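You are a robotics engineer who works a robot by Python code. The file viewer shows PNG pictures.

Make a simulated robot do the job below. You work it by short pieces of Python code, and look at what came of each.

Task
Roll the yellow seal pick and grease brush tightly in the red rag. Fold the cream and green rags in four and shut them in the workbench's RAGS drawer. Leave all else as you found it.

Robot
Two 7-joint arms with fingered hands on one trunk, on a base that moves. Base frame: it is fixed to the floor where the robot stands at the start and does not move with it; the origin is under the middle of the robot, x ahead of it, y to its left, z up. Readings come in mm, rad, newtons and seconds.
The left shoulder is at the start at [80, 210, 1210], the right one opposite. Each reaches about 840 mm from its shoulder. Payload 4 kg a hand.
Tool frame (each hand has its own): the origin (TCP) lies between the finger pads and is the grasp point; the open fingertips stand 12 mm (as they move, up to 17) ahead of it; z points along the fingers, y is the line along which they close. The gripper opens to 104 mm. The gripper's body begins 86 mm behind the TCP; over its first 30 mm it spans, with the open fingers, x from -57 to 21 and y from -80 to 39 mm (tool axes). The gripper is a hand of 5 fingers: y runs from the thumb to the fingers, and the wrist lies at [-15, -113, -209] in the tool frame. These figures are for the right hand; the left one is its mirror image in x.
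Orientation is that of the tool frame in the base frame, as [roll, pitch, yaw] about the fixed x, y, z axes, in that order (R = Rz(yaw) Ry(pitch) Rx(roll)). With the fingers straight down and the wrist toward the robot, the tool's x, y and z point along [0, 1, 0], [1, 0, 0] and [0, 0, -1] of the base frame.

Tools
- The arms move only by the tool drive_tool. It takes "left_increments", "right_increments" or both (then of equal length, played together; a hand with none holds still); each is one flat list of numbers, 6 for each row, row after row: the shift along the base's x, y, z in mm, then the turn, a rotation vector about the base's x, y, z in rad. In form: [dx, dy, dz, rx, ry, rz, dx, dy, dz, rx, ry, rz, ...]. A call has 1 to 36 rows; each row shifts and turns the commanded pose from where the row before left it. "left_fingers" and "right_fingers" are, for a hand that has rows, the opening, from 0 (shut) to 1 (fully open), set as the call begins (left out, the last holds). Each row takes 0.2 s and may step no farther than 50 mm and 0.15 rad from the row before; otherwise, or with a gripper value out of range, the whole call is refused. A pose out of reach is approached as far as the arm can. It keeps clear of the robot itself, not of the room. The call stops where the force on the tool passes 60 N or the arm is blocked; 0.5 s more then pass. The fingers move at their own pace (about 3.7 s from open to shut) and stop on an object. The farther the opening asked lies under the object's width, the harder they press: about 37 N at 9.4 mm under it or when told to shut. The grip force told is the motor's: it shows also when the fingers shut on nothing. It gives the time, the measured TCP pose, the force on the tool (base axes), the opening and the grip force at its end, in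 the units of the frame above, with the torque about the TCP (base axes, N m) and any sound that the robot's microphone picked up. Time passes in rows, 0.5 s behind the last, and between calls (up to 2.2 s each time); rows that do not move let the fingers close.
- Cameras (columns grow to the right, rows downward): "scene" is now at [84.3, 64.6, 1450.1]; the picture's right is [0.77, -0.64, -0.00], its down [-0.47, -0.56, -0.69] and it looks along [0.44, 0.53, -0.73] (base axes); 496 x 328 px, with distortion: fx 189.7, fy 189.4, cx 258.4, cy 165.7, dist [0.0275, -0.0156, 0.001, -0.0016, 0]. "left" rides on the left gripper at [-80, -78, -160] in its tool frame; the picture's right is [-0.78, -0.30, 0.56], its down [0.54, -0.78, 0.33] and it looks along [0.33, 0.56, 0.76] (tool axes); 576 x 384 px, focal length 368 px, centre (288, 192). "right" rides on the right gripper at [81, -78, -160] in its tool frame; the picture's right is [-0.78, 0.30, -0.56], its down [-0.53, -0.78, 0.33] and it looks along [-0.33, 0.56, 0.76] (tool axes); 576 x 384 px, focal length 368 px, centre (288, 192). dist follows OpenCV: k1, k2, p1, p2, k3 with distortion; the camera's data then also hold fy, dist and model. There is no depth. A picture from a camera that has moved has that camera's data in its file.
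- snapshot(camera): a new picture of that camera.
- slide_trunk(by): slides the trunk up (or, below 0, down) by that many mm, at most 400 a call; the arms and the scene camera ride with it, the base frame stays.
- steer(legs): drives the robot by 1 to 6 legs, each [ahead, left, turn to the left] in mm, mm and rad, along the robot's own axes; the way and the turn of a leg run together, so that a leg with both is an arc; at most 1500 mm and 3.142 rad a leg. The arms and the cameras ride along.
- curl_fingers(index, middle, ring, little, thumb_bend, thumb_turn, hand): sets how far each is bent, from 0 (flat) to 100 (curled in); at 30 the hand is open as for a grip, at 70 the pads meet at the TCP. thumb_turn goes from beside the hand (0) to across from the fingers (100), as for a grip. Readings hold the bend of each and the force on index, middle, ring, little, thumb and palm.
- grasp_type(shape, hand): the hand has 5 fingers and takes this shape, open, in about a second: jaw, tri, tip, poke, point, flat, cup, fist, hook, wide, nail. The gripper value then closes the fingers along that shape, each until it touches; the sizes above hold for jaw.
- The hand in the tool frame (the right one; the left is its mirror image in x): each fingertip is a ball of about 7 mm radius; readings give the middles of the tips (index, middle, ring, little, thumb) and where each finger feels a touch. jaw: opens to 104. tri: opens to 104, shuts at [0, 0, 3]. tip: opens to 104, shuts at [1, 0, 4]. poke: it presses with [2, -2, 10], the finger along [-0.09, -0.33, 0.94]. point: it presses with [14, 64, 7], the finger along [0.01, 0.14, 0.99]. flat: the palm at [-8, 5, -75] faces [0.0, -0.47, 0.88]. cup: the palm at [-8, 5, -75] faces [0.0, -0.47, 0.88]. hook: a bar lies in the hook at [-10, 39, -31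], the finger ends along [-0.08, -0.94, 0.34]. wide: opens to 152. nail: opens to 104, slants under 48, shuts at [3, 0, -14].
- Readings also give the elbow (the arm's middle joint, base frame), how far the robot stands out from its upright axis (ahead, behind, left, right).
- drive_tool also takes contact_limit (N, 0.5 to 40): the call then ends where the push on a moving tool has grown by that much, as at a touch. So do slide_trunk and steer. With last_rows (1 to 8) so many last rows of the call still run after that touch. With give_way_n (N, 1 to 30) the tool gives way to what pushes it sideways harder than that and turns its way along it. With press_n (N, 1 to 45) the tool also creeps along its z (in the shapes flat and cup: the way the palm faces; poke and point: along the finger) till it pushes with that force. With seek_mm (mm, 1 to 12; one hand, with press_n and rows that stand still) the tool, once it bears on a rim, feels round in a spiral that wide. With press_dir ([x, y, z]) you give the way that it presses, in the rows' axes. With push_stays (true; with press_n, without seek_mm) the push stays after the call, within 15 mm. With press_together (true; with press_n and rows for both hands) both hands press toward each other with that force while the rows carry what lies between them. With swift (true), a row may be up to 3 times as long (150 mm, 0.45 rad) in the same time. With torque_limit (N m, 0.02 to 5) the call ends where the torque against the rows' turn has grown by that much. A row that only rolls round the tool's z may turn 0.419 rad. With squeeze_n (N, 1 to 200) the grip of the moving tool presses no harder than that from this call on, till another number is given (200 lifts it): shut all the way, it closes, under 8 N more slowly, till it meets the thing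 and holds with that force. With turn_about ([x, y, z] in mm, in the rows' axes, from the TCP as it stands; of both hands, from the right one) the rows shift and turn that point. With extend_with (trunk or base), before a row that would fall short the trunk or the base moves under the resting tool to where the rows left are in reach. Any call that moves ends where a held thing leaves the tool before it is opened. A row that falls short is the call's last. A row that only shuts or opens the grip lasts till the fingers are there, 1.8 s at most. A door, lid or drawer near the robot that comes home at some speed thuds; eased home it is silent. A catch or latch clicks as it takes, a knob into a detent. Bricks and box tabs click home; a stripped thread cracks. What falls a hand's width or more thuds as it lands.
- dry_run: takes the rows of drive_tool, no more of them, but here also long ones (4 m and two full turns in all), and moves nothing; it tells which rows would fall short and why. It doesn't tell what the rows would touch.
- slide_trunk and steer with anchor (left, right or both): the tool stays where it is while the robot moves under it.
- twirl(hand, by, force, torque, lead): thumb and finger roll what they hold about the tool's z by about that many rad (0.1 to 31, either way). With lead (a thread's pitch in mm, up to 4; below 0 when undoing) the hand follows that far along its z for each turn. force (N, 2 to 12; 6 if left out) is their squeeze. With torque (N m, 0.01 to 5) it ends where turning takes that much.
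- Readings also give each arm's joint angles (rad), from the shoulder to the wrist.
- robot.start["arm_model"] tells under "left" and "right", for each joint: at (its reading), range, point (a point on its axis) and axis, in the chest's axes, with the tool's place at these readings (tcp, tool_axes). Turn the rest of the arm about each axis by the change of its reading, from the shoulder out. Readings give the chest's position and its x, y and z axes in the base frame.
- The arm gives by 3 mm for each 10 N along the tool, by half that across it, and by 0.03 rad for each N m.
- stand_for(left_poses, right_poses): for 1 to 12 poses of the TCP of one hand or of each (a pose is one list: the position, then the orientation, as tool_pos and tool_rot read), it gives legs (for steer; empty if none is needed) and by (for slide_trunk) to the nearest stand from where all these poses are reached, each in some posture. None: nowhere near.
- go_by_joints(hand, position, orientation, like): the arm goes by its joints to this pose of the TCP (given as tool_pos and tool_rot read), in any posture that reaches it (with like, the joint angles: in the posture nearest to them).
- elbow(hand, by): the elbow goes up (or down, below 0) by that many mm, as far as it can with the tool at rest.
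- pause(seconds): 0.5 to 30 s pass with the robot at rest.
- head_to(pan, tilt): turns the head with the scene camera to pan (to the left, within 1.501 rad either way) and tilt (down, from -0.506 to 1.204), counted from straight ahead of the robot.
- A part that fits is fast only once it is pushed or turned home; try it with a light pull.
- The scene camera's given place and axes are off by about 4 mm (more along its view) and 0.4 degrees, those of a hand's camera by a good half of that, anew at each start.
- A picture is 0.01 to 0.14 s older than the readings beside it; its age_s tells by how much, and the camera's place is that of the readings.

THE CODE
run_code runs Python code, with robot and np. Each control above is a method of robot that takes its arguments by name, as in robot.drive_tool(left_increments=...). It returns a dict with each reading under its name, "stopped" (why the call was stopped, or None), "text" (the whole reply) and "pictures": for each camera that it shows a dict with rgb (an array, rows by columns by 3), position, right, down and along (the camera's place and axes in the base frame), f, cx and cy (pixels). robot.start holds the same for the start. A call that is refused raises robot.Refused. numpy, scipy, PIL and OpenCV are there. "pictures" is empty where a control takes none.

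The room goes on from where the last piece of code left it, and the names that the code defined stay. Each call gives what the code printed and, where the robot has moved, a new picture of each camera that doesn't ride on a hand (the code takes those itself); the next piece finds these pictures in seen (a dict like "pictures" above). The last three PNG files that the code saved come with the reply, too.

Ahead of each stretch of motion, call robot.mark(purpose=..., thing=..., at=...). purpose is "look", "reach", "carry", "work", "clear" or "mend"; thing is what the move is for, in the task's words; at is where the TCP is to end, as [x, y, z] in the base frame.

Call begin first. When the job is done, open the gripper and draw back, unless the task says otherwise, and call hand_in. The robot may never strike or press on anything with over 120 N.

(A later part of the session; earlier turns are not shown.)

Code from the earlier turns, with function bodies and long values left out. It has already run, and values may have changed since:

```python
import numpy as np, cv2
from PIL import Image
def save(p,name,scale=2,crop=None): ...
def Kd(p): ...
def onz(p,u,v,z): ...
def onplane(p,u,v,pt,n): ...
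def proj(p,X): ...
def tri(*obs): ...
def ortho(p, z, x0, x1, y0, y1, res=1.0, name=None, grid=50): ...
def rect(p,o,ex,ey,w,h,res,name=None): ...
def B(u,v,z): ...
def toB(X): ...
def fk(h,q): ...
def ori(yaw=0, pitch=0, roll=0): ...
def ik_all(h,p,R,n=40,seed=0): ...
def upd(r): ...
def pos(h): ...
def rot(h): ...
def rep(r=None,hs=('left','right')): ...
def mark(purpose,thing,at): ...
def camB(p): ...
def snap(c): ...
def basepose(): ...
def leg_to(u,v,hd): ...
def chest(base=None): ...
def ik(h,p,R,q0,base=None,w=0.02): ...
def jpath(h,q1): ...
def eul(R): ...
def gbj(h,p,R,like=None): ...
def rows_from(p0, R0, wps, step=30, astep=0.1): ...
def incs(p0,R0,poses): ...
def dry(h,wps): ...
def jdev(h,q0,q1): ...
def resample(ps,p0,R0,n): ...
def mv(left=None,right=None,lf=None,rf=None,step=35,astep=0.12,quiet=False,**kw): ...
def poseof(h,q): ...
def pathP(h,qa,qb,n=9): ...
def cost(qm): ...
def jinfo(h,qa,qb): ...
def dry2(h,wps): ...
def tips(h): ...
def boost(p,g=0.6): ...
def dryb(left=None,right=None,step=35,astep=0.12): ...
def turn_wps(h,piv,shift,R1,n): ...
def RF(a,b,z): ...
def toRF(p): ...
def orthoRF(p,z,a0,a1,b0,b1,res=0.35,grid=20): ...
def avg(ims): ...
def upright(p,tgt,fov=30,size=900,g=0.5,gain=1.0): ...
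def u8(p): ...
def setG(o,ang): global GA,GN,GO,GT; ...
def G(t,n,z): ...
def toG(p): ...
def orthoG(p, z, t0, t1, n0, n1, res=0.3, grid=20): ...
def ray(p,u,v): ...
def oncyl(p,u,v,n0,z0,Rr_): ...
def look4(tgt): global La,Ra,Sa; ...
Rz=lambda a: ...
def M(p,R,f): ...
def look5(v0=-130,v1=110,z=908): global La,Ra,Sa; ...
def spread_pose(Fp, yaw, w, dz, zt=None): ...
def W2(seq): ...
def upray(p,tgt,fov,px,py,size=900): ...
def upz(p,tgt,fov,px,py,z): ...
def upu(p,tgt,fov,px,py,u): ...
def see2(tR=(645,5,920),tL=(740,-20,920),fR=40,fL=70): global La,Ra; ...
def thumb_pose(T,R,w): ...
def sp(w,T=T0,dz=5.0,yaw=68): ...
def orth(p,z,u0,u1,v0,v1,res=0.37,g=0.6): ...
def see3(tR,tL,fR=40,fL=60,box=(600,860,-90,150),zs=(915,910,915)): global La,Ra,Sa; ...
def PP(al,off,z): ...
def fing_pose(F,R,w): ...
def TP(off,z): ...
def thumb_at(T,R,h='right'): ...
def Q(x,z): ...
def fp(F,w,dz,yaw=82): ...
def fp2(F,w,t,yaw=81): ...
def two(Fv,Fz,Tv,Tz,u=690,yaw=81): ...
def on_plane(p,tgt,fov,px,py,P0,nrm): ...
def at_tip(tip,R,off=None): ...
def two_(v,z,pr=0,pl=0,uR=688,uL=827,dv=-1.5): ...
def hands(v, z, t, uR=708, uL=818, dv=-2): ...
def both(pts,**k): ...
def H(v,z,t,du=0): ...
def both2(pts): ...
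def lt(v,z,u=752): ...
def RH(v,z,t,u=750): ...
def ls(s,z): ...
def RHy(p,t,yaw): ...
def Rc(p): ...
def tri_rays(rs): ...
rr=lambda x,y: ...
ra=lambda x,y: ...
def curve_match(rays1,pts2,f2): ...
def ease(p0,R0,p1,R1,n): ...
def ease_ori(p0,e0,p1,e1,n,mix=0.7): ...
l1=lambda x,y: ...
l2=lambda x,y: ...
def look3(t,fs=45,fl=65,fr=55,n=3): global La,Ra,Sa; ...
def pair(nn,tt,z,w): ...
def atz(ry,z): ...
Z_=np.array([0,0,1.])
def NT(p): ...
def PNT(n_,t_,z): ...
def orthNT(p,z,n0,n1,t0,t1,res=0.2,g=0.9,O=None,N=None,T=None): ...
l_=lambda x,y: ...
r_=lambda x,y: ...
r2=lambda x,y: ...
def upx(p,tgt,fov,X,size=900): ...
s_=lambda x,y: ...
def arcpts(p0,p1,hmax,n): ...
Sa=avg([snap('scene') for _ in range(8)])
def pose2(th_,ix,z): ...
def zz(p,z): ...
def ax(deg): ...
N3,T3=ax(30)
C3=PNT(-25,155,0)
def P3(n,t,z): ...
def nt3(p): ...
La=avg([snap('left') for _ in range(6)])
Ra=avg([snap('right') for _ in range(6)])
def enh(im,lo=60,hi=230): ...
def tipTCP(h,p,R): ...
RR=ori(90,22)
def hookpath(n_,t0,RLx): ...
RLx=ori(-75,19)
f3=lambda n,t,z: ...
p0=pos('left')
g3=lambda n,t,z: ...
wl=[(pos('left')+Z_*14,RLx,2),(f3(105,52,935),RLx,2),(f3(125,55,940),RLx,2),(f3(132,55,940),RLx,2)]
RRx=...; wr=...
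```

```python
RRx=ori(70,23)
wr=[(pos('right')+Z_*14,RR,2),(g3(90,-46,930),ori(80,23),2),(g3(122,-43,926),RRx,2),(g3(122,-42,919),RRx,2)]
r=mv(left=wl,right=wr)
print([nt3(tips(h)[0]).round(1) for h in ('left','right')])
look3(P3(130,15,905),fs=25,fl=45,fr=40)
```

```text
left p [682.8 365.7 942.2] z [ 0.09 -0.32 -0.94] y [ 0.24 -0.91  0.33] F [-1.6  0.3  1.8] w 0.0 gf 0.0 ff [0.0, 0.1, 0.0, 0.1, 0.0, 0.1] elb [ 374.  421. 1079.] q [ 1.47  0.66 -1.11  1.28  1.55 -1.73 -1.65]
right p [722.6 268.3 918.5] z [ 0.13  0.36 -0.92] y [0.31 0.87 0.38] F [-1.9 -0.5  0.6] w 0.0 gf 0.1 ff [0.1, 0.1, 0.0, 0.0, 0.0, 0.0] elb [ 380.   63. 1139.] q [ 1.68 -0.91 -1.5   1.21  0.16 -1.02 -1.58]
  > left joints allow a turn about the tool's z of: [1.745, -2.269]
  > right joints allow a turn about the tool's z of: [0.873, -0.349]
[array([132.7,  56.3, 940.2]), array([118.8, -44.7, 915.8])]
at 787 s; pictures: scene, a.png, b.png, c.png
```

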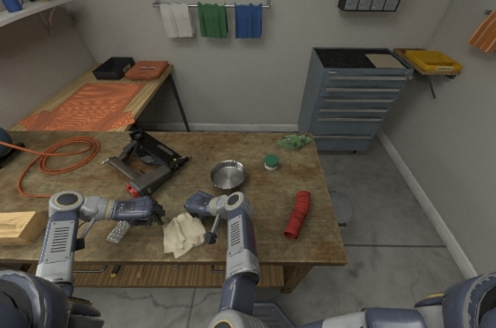

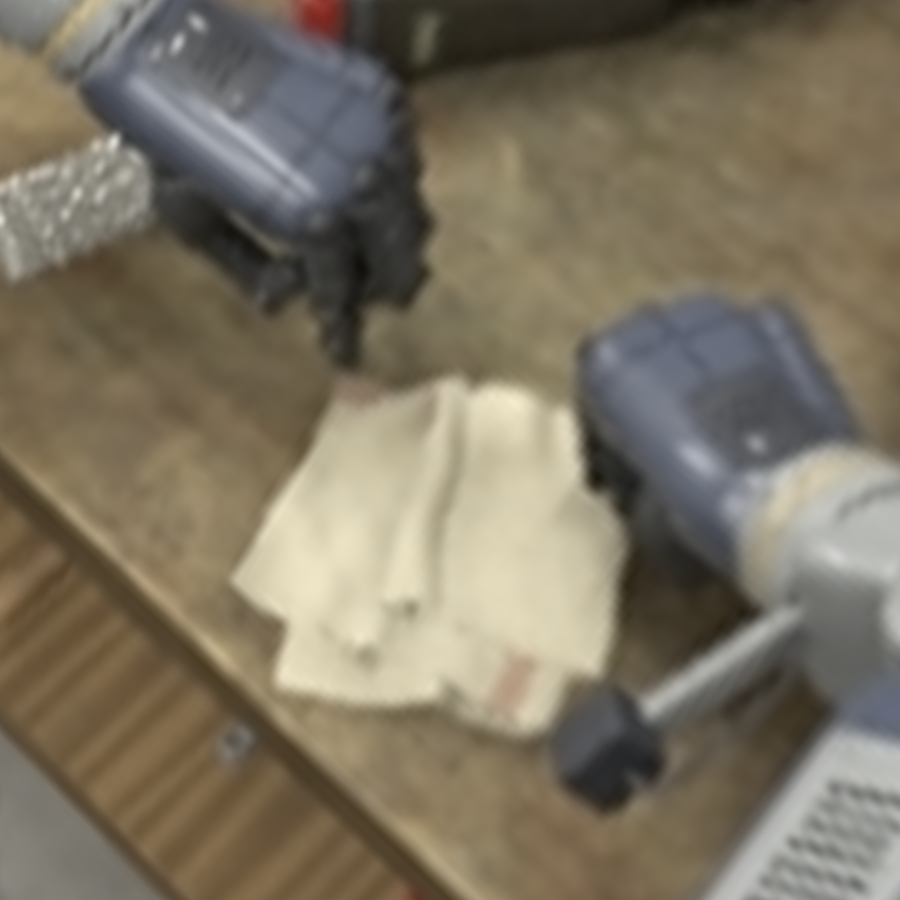

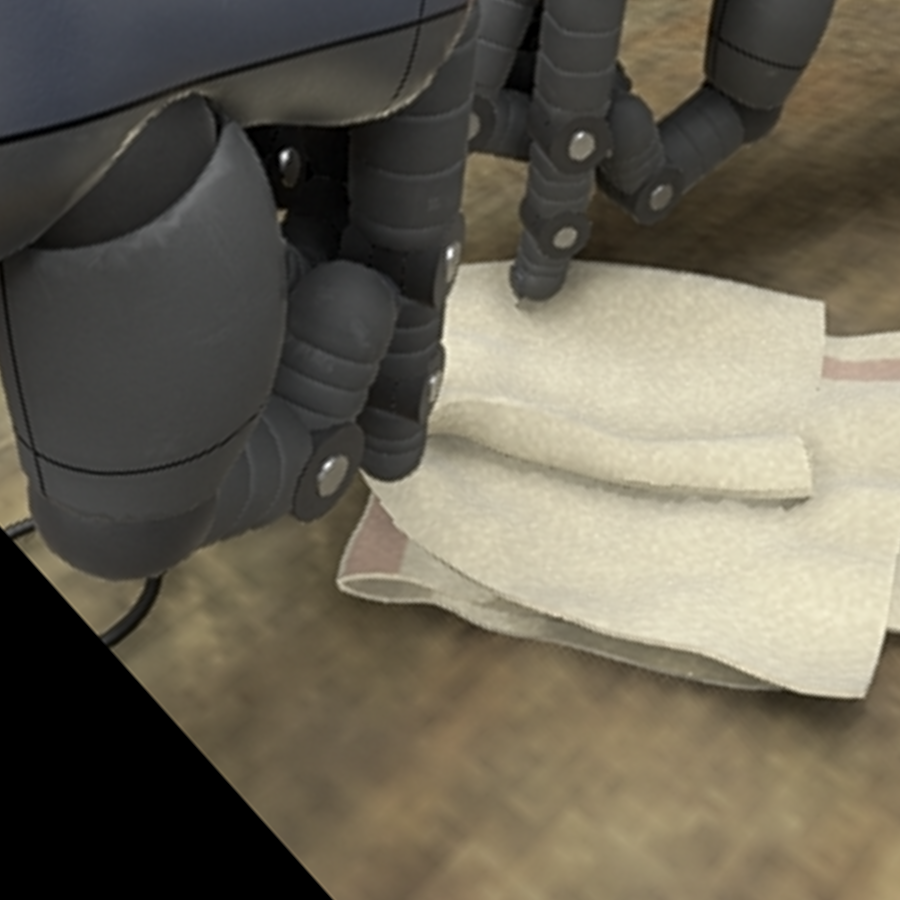

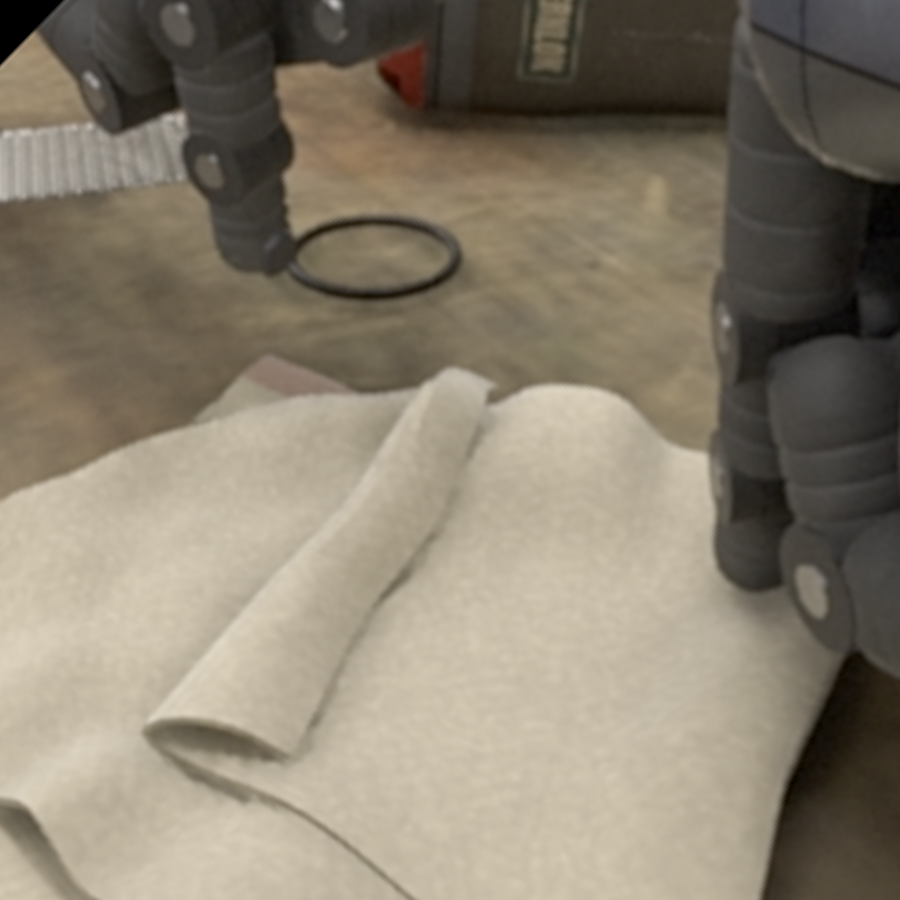

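```python
for im,nm,g in ((Sa,'a',0.9),(La,'b',0.9),(Ra,'c',0.7)):
    Image.fromarray(orthNT(im,908,-10,190,-90,110,0.22,g,O=C3,N=N3,T=T3)).save(nm+'.png')
tg=P3(130,15,905)
for nm,(l,r_) in {'lip near fold':((810,497),(146,733)),'lip near corner':((800,437),(293,756)),'L1 far corner':((338,580),(270,356))}.items():
    X=tri_rays([upray(La,tg,45,*l,900),upray(Ra,tg,40,*r_,900)]); print(nm,X)
```

```text
lip near fold (array([627.8, 288.9, 908. ]), [0.9, 0.9])
lip near corner (array([640.7, 273.2, 909.2]), [0.9, 0.9])
L1 far corner (array([685.9, 372.8, 906.6]), [1.3, 1.3])
at 787 s; pictures: a.png, b.png, c.png
```

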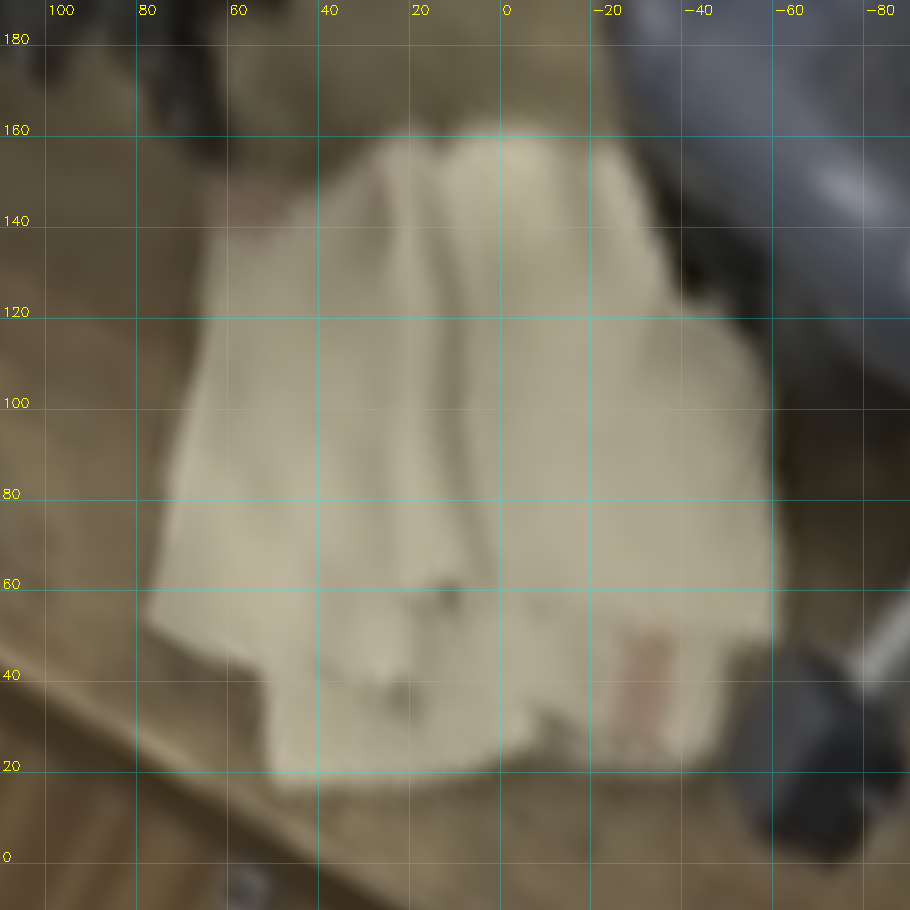

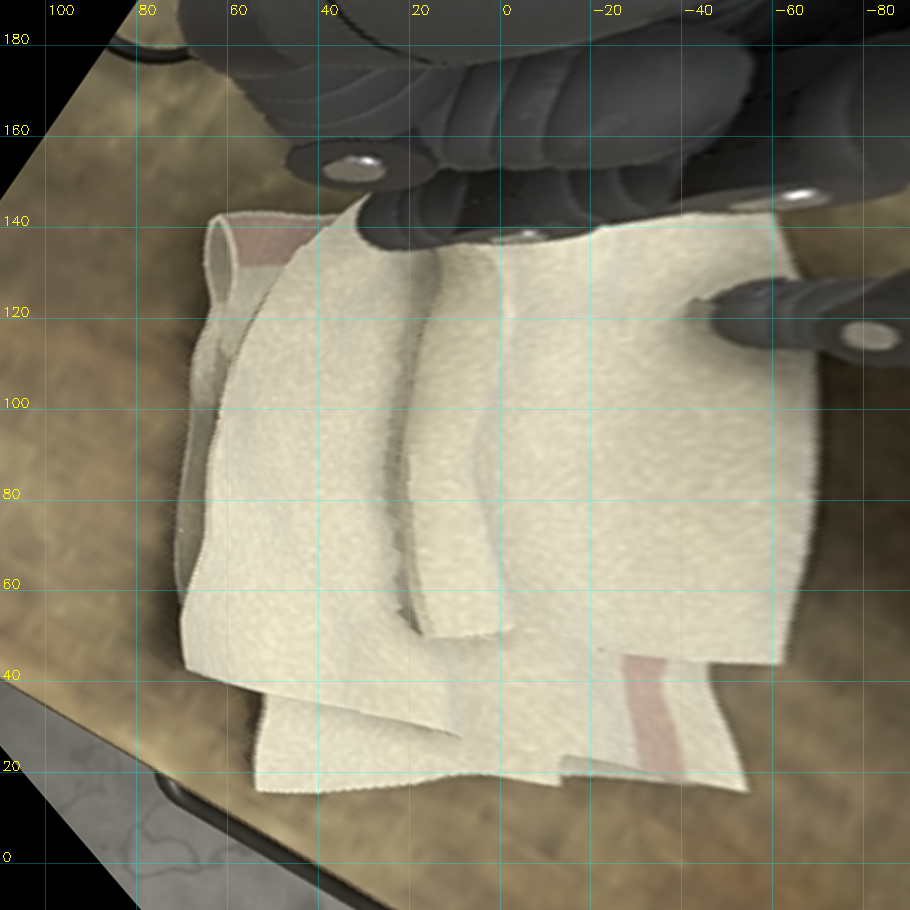

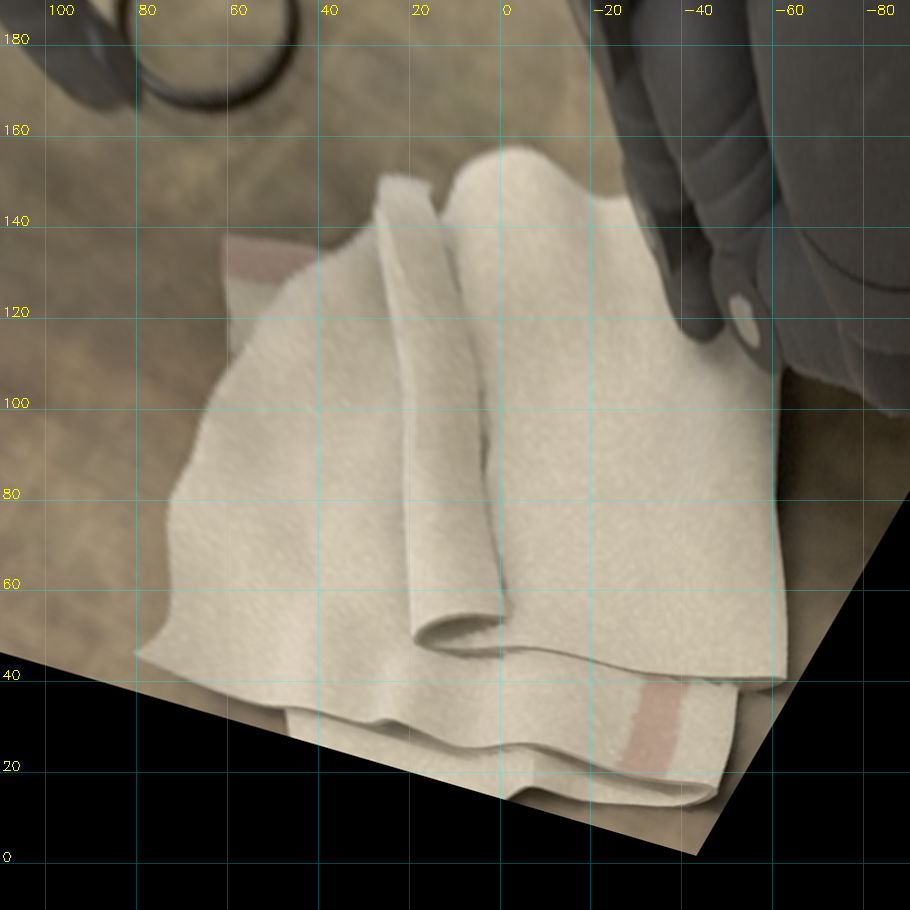

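```python
mark('mend','cream rag',f3(128,7,912))
wr=[(g3(124,-42,912),RRx,4),(g3(124,-42,910.5),RRx,4)]
wl=[(f3(130,20,932),RLx,2),(f3(128,5,924),RLx,2),(f3(128,5,913),RLx,4)]
dryb(left=wl,right=wr)
r=mv(left=wl,right=wr)
print([nt3(tips(h)[0]).round(1) for h in ('left','right')])
look3(P3(125,10,905),fs=25,fl=40,fr=35)
```

```text
8 ['every row is in reach']
left p [704.2 319.4 915. ] z [ 0.08 -0.32 -0.94] y [ 0.24 -0.91  0.33] F [-1.7  1.1  1.3] w 0.0 gf 0.0 ff [0.0, 0.0, 0.0, 0.0, 0.0, 0.0] elb [ 385.  406. 1069.] q [ 1.39  0.59 -1.16  1.27  1.51 -1.61 -1.63]
right p [723.9 271.1 913.3] z [ 0.13  0.37 -0.92] y [0.31 0.86 0.39] F [-1.1 -1.5  1.1] w 0.0 gf 0.0 ff [0.2, 0.1, 0.0, 0.0, 0.0, 0.0] elb [ 384.   62. 1138.] q [ 1.7  -0.9  -1.5   1.18  0.18 -1.   -1.6 ]
  > left joints allow a turn about the tool's z of: [1.92, -1.571]
  > right joints allow a turn about the tool's z of: [0.873, -0.349]
[array([128.1,   5.5, 913. ]), array([123.6, -41.9, 911.2])]
at 789 s; pictures: scene, a.png, b.png, c.png
```

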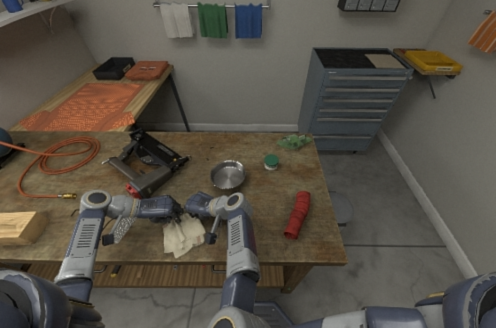

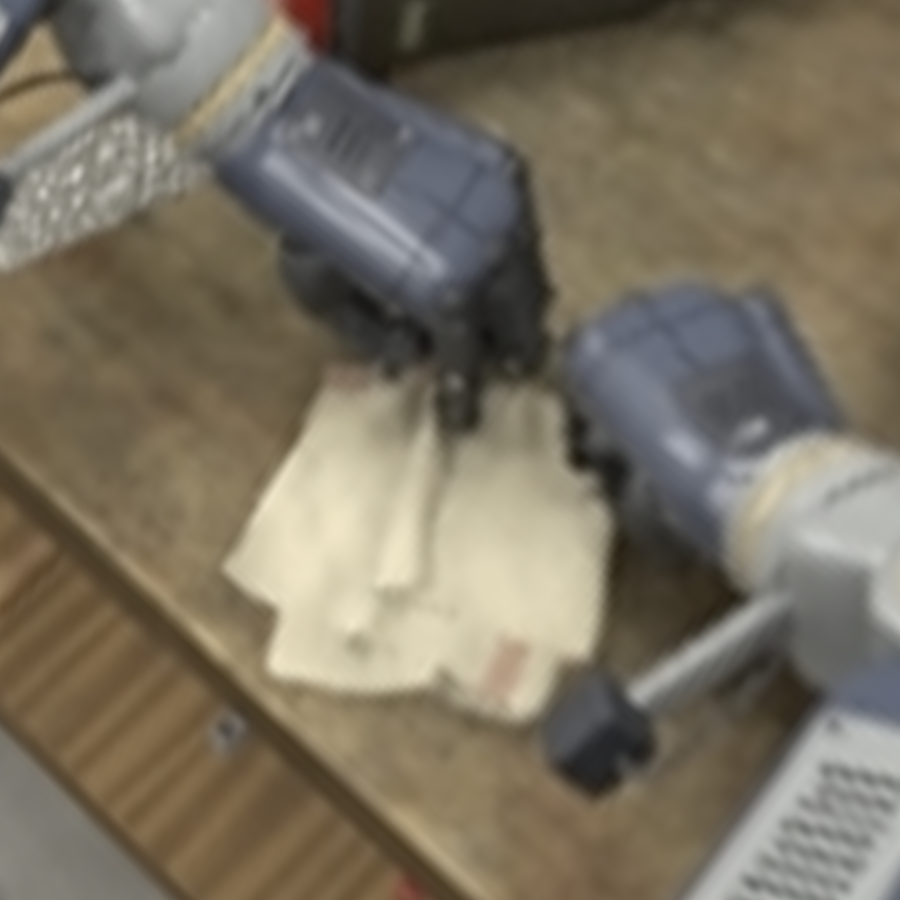

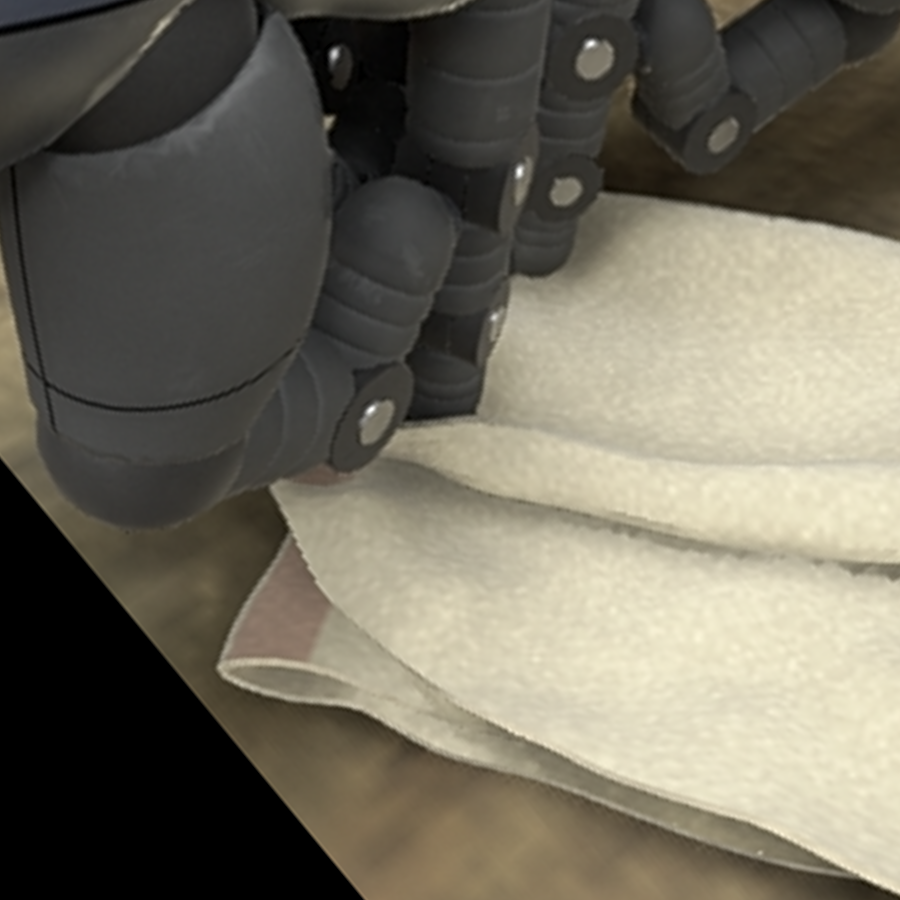

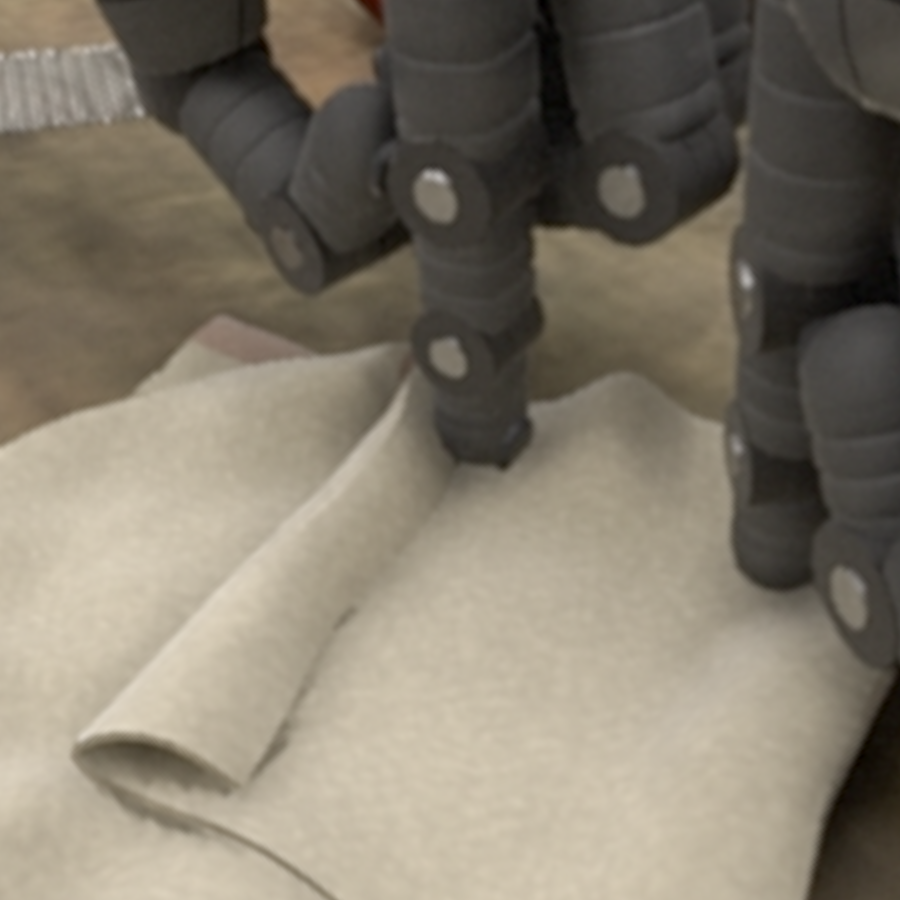

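```python
r=mv(right=[(pos('right')-Z_*1.5,RRx,1),(pos('right')-Z_*1.5,RRx,2)],press_n=8,press_dir=[0,0,-1],push_stays=True)
p0=pos('left')
mark('mend','cream rag',p0+T3*38)
r=mv(left=[(p0+T3*6-Z_*0.5,RLx,2),(p0+T3*8-Z_*2.0,RLx,1),(p0+T3*36-Z_*2.5+N3*2,RLx,7)])
rep(None,['right'])
print([nt3(tips(h)[0]).round(1) for h in ('left','right')])
look3(P3(115,25,905),fs=25,fl=45,fr=35)
```

```text
right p [723.6 271.8 911.4] z [ 0.13  0.37 -0.92] y [0.31 0.86 0.4 ] F [-1.3 -2.3  8.6] w 0.0 gf 0.0 ff [0.1, 0.1, 0.1, 0.1, 0.1, 0.1] elb [ 385.   61. 1138.] q [ 1.7  -0.9  -1.5   1.17  0.18 -1.   -1.61]
  > right joints allow a turn about the tool's z of: [0.873, -0.175]
left p [687.3 352.1 912.8] z [ 0.08 -0.32 -0.94] y [ 0.24 -0.91  0.33] F [0.5 0.5 1.6] w 0.0 gf 0.1 ff [0.1, 0.0, 0.1, 0.0, 0.1, 0.0] elb [ 377.  412. 1073.] q [ 1.44  0.61 -1.14  1.22  1.52 -1.67 -1.7 ]
  > left joints allow a turn about the tool's z of: [1.745, -1.92]
right p [723.6 271.8 911.2] z [ 0.13  0.37 -0.92] y [0.31 0.86 0.4 ] F [-1.5 -2.5  7.6] w 0.0 gf 0.1 ff [0.1, 0.0, 0.0, 0.1, 0.0, 0.1] elb [ 385.   61. 1137.] q [ 1.7  -0.9  -1.5   1.17  0.18 -1.   -1.61]
[array([130.8,  43.2, 910. ]), array([124.8, -42. , 909.1])]
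at 793 s; pictures: scene, a.png, b.png, c.png
```

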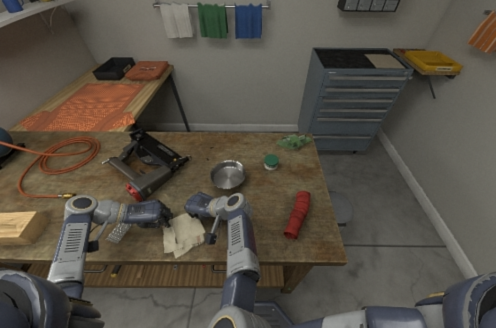

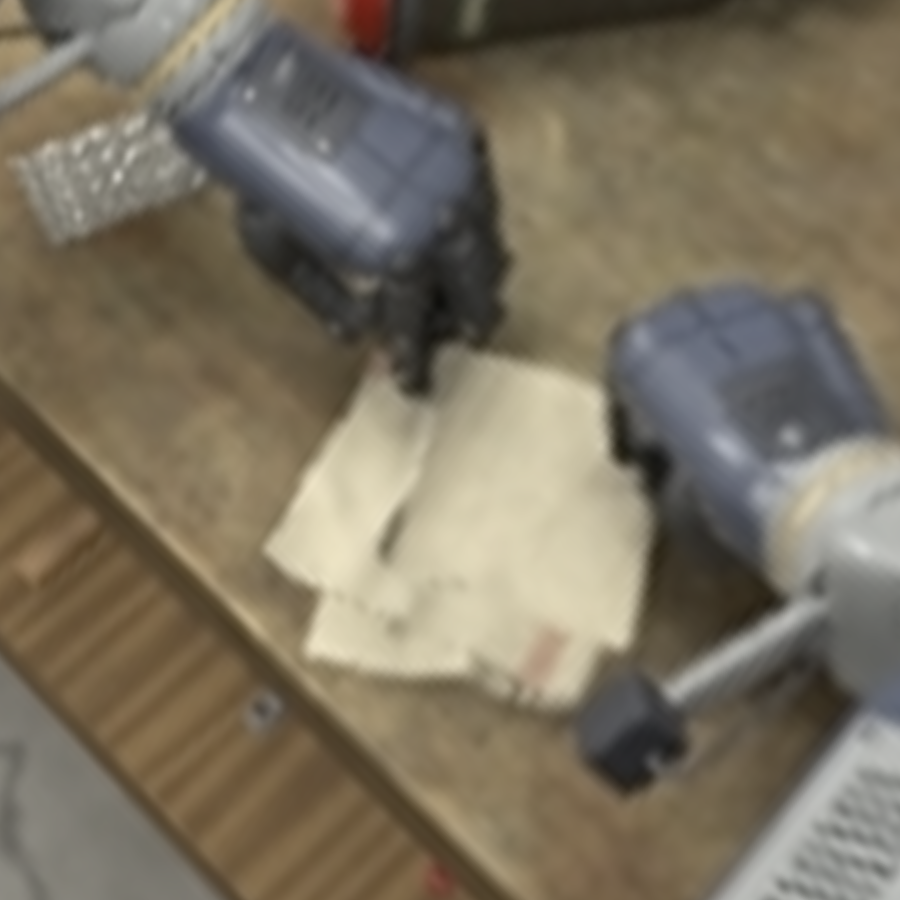

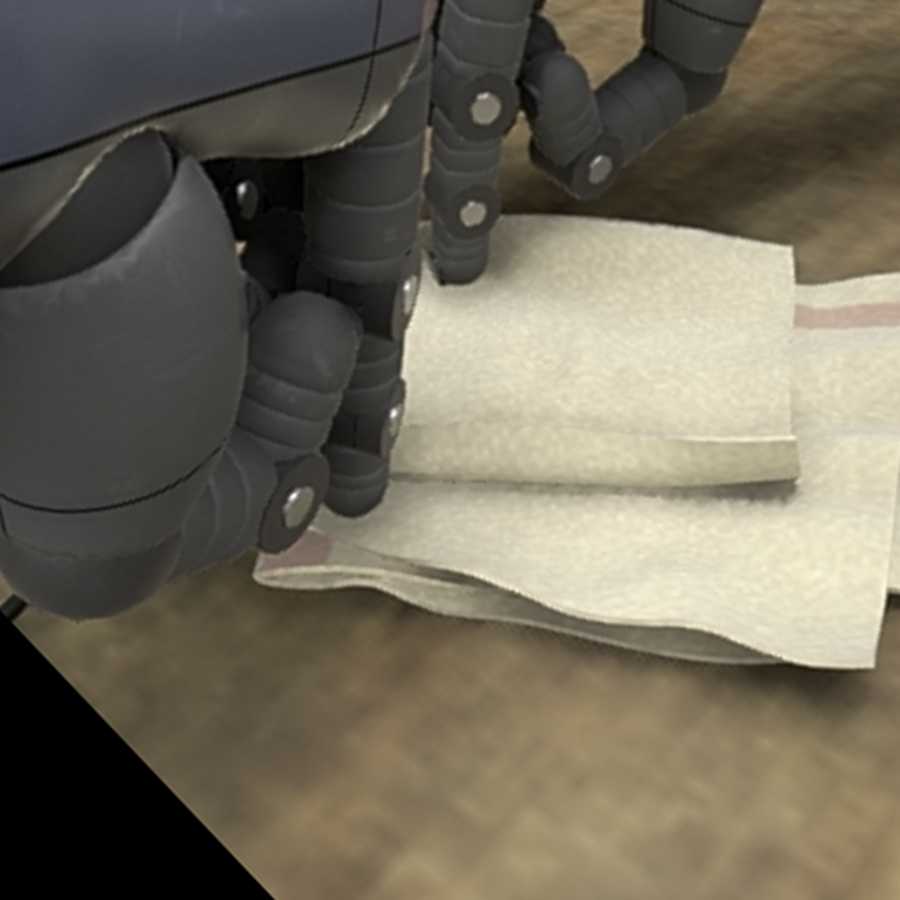

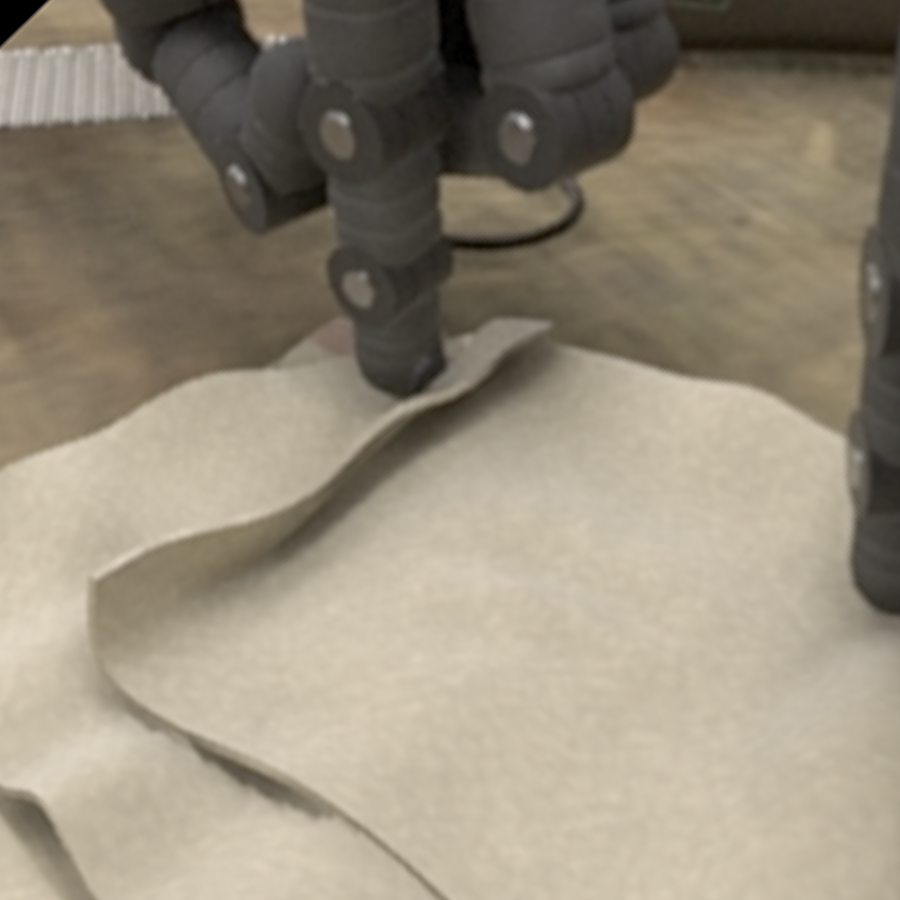

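```python
for im,nm,g in ((Sa,'a',0.9),(La,'b',0.9),(Ra,'c',0.7)):
    Image.fromarray(orthNT(im,910,-10,190,-90,110,0.22,g,O=C3,N=N3,T=T3)).save(nm+'.png')
tg=P3(115,25,905)
for nm,(l,r_) in {'lip near corner':((795,437),(92,580)),'lip near fold':((799,478),(105,675))}.items():
    X=tri_rays([upray(La,tg,45,*l,900),upray(Ra,tg,35,*r_,900)]); print(nm,nt3(X[0]).round(1),X[1])
for z in (908,912,916): print(z,nt3(atz(upray(Ra,tg,35,552,323,900),z)).round(1),nt3(atz(upray(Ra,tg,35,440,402,900),z)).round(1))
```

```text
lip near corner [ 52.5  32.1 921.4] [1.1, 1.1]
lip near fold [ 49.5  29.4 910.2] [1.0, 1.0]
908 [151.5  28.4 908. ] [121.2  30.8 908. ]
912 [145.4  25.1 912. ] [116.1  27.4 912. ]
916 [139.3  21.9 916. ] [111.  24. 916.]
at 793 s; pictures: a.png, b.png, c.png
```

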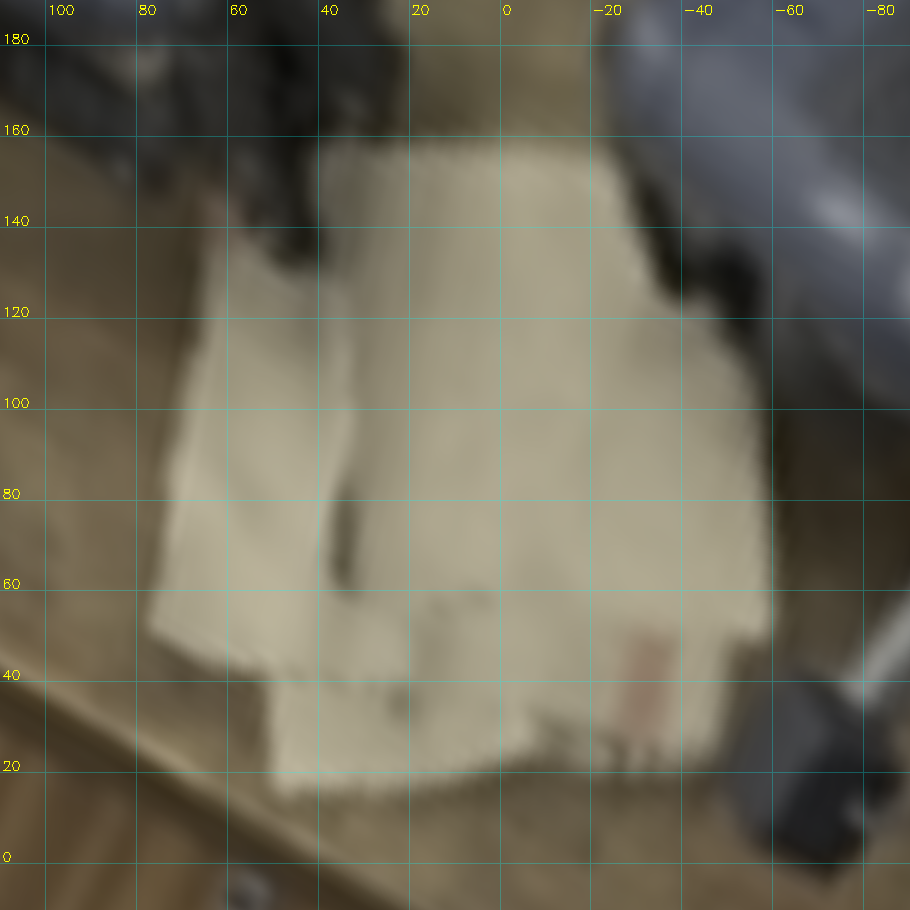

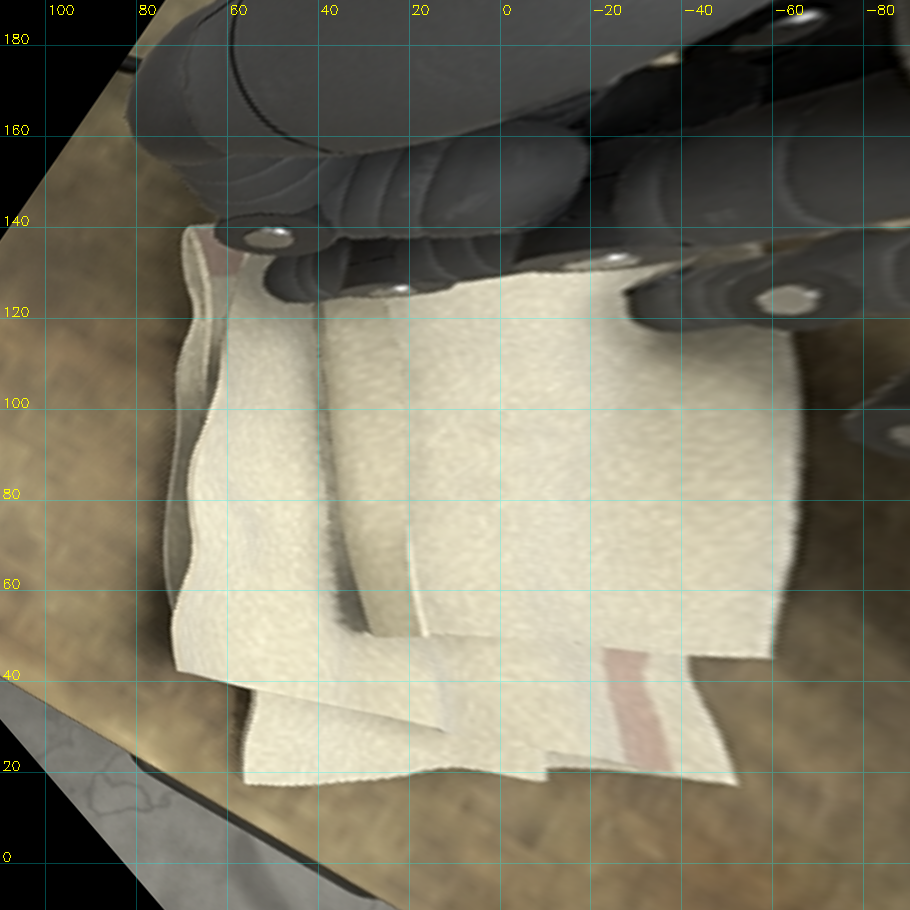

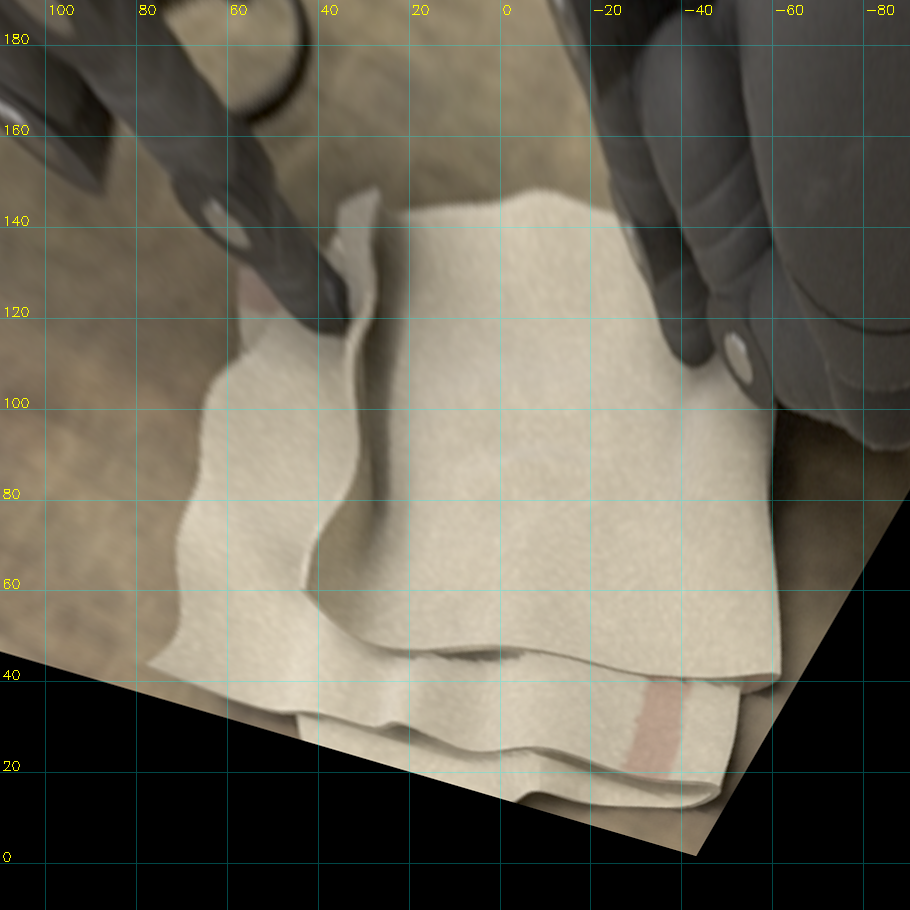

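```python
mark('mend','cream rag',f3(134,47,910))
r=mv(left=[(pos('left')+Z_*10+T3*3,RLx,1),(f3(133,35,931),RLx,2),(f3(134,12,926),RLx,2),(f3(134,11,911),RLx,2),(f3(134,22,910),RLx,2),(f3(134,47,910),RLx,6)])
print([nt3(tips(h)[0]).round(1) for h in ('left','right')])
look3(P3(115,30,905),fs=25,fl=45,fr=35)
```

```text
left p [688.6 358.  913.2] z [ 0.08 -0.31 -0.95] y [ 0.25 -0.91  0.32] F [-0.3 -2.5  5.6] w 0.0 gf 0.1 ff [0.0, 0.0, 0.0, 0.1, 0.0, 0.1] elb [ 377.  414. 1074.] q [ 1.44  0.62 -1.13  1.21  1.52 -1.67 -1.7 ]
  > left joints allow a turn about the tool's z of: [1.745, -2.443]
[array([134.2,  44.9, 909.7]), array([125.3, -41.1, 909.1])]
at 796 s; pictures: scene, a.png, b.png, c.png
```

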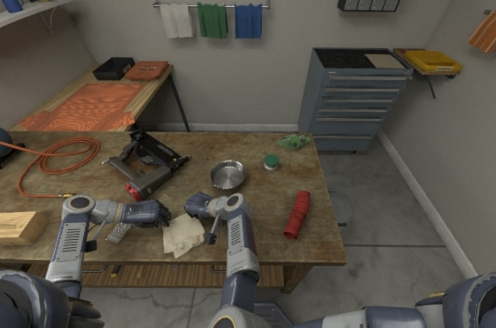

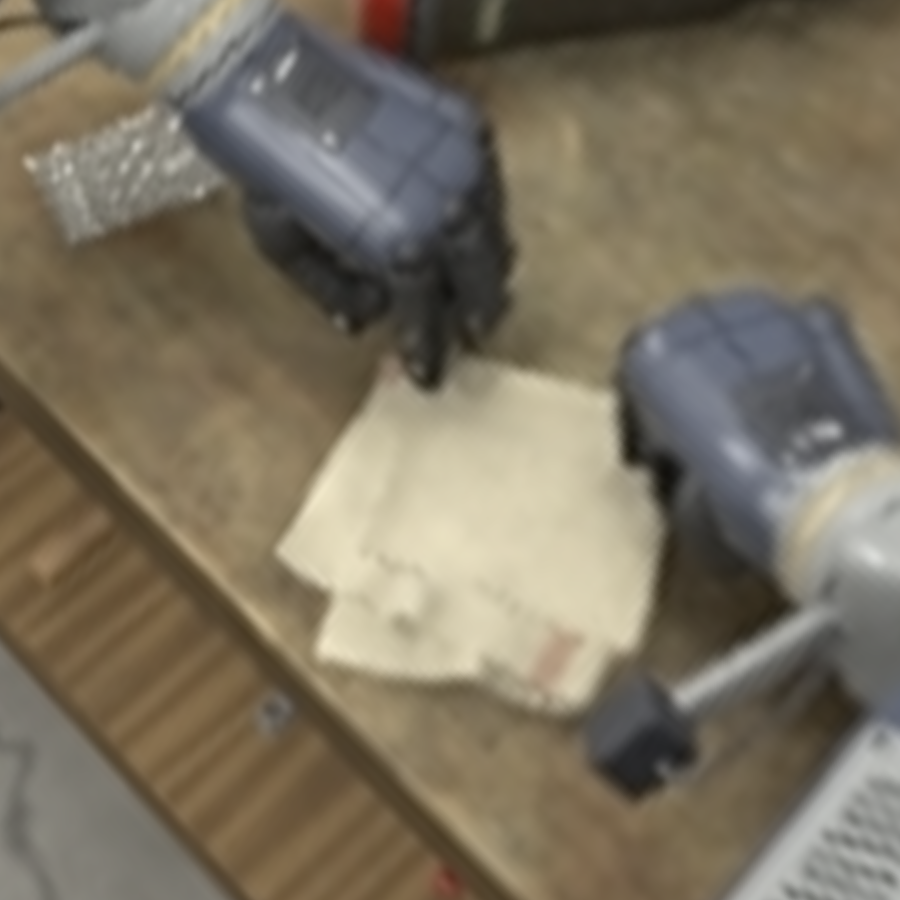

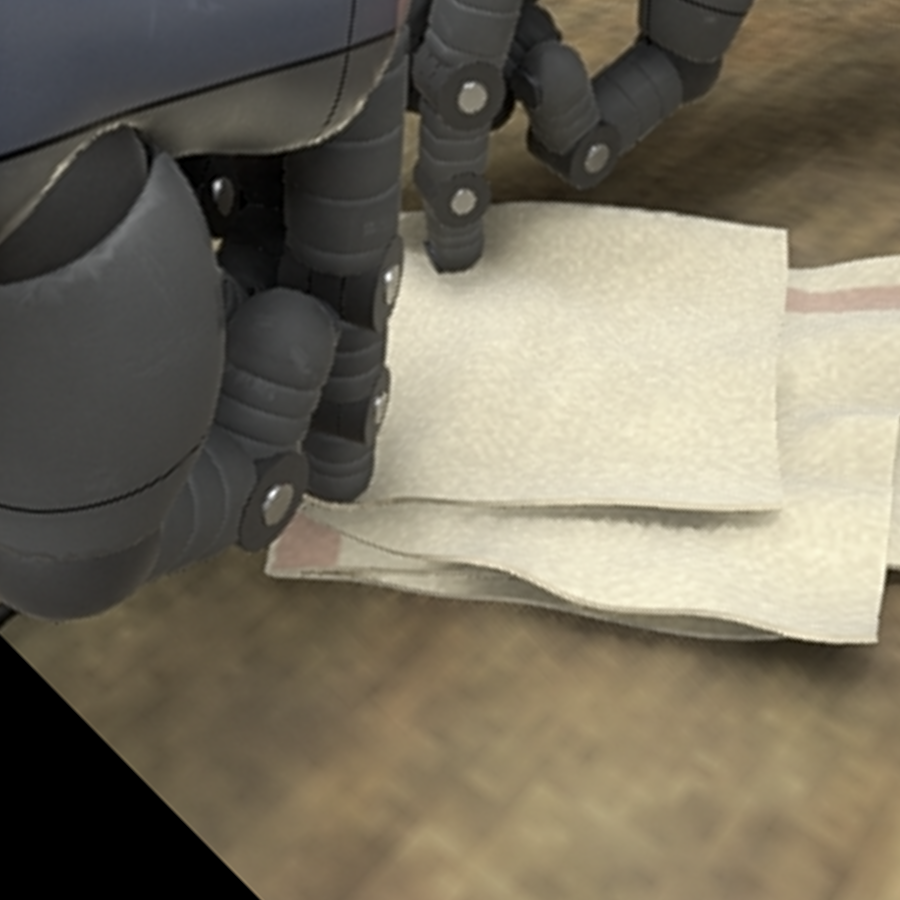

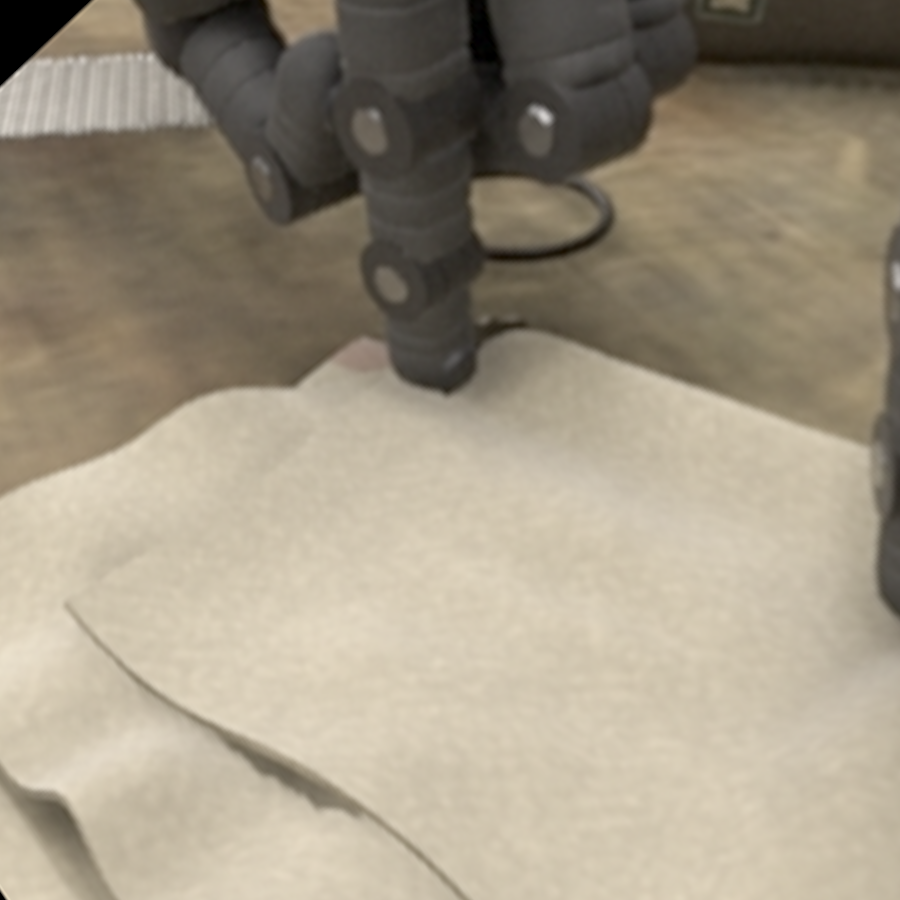

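```python
mark('clear','cream rag',np.array([735,120,1010.]))
pl0=pos('left'); pr0=pos('right')
wl=[(pl0+Z_*10,RLx,2),(pl0+Z_*45+np.array([-5,10,0]),ori(-70,15),2),(np.array([665,385,1010.]),ori(-50,8),5)]
wr=[(pr0+Z_*10,RRx,2),(pr0+Z_*45+np.array([0,-15,0]),ori(66,22),2),(np.array([735,120,1010.]),ori(35,18),5)]
dryb(left=wl,right=wr)
r=mv(left=wl,right=wr)
La=avg([snap('left') for _ in range(3)]); Ra=avg([snap('right') for _ in range(3)]); Sa=avg([snap('scene') for _ in range(6)])
Image.fromarray(orthNT(Sa,905,-10,190,-90,110,0.22,0.9,O=C3,N=N3,T=T3)).save('a.png')
Image.fromarray(upright(La,P3(85,5,905),50,900,0.9)).save('b.png')
Image.fromarray(cv2.resize(u8(Ra),None,fx=2,fy=2,interpolation=cv2.INTER_CUBIC)).save('c.png')
```

```text
9 ['every row is in reach']
left p [ 665.3  386.  1009.2] z [ 0.09 -0.1  -0.99] y [ 0.64 -0.76  0.14] F [ 0.2  2.4 -1. ] w 0.0 gf 0.1 ff [0.0, 0.0, 0.1, 0.1, 0.0, 0.1] elb [ 334.  403. 1070.] q [ 1.71  0.6  -1.12  1.75  1.33 -1.66 -1.09]
right p [ 735.6  118.9 1005.9] z [ 0.25  0.17 -0.95] y [0.78 0.54 0.3 ] F [-1.2  0.6  0.2] w 0.0 gf 0.0 ff [0.0, 0.0, 0.0, 0.0, 0.1, 0.0] elb [ 306.   52. 1137.] q [ 1.36 -0.9  -1.44  1.85 -0.18 -0.96 -0.92]
  > left joints allow a turn about the tool's z of: [2.618, -2.269]
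  > right joints allow a turn about the tool's z of: [0.349, -1.047]
Traceback (most recent call last):
  File "code380", line 10, in <module>
    Image.fromarray(cv2.resize(u8(Ra),None,fx=2,fy=2,interpolation=cv2.INTER_CUBIC)).save('c.png')
                    ~~~~~~~~~~^^^^^^^^^^^^^^^^^^^^^^^^^^^^^^^^^^^^^^^^^^^^^^^^^^^^^
cv2.error: OpenCV(4.12.0) :-1: error: (-5:Bad argument) in function 'resize'
> Overload resolution failed:
>  - src is not a numpy array, neither a scalar
>  - Expected Ptr<cv::UMat> for argument 'src'
at 799 s; pictures: scene, a.png, b.png
```

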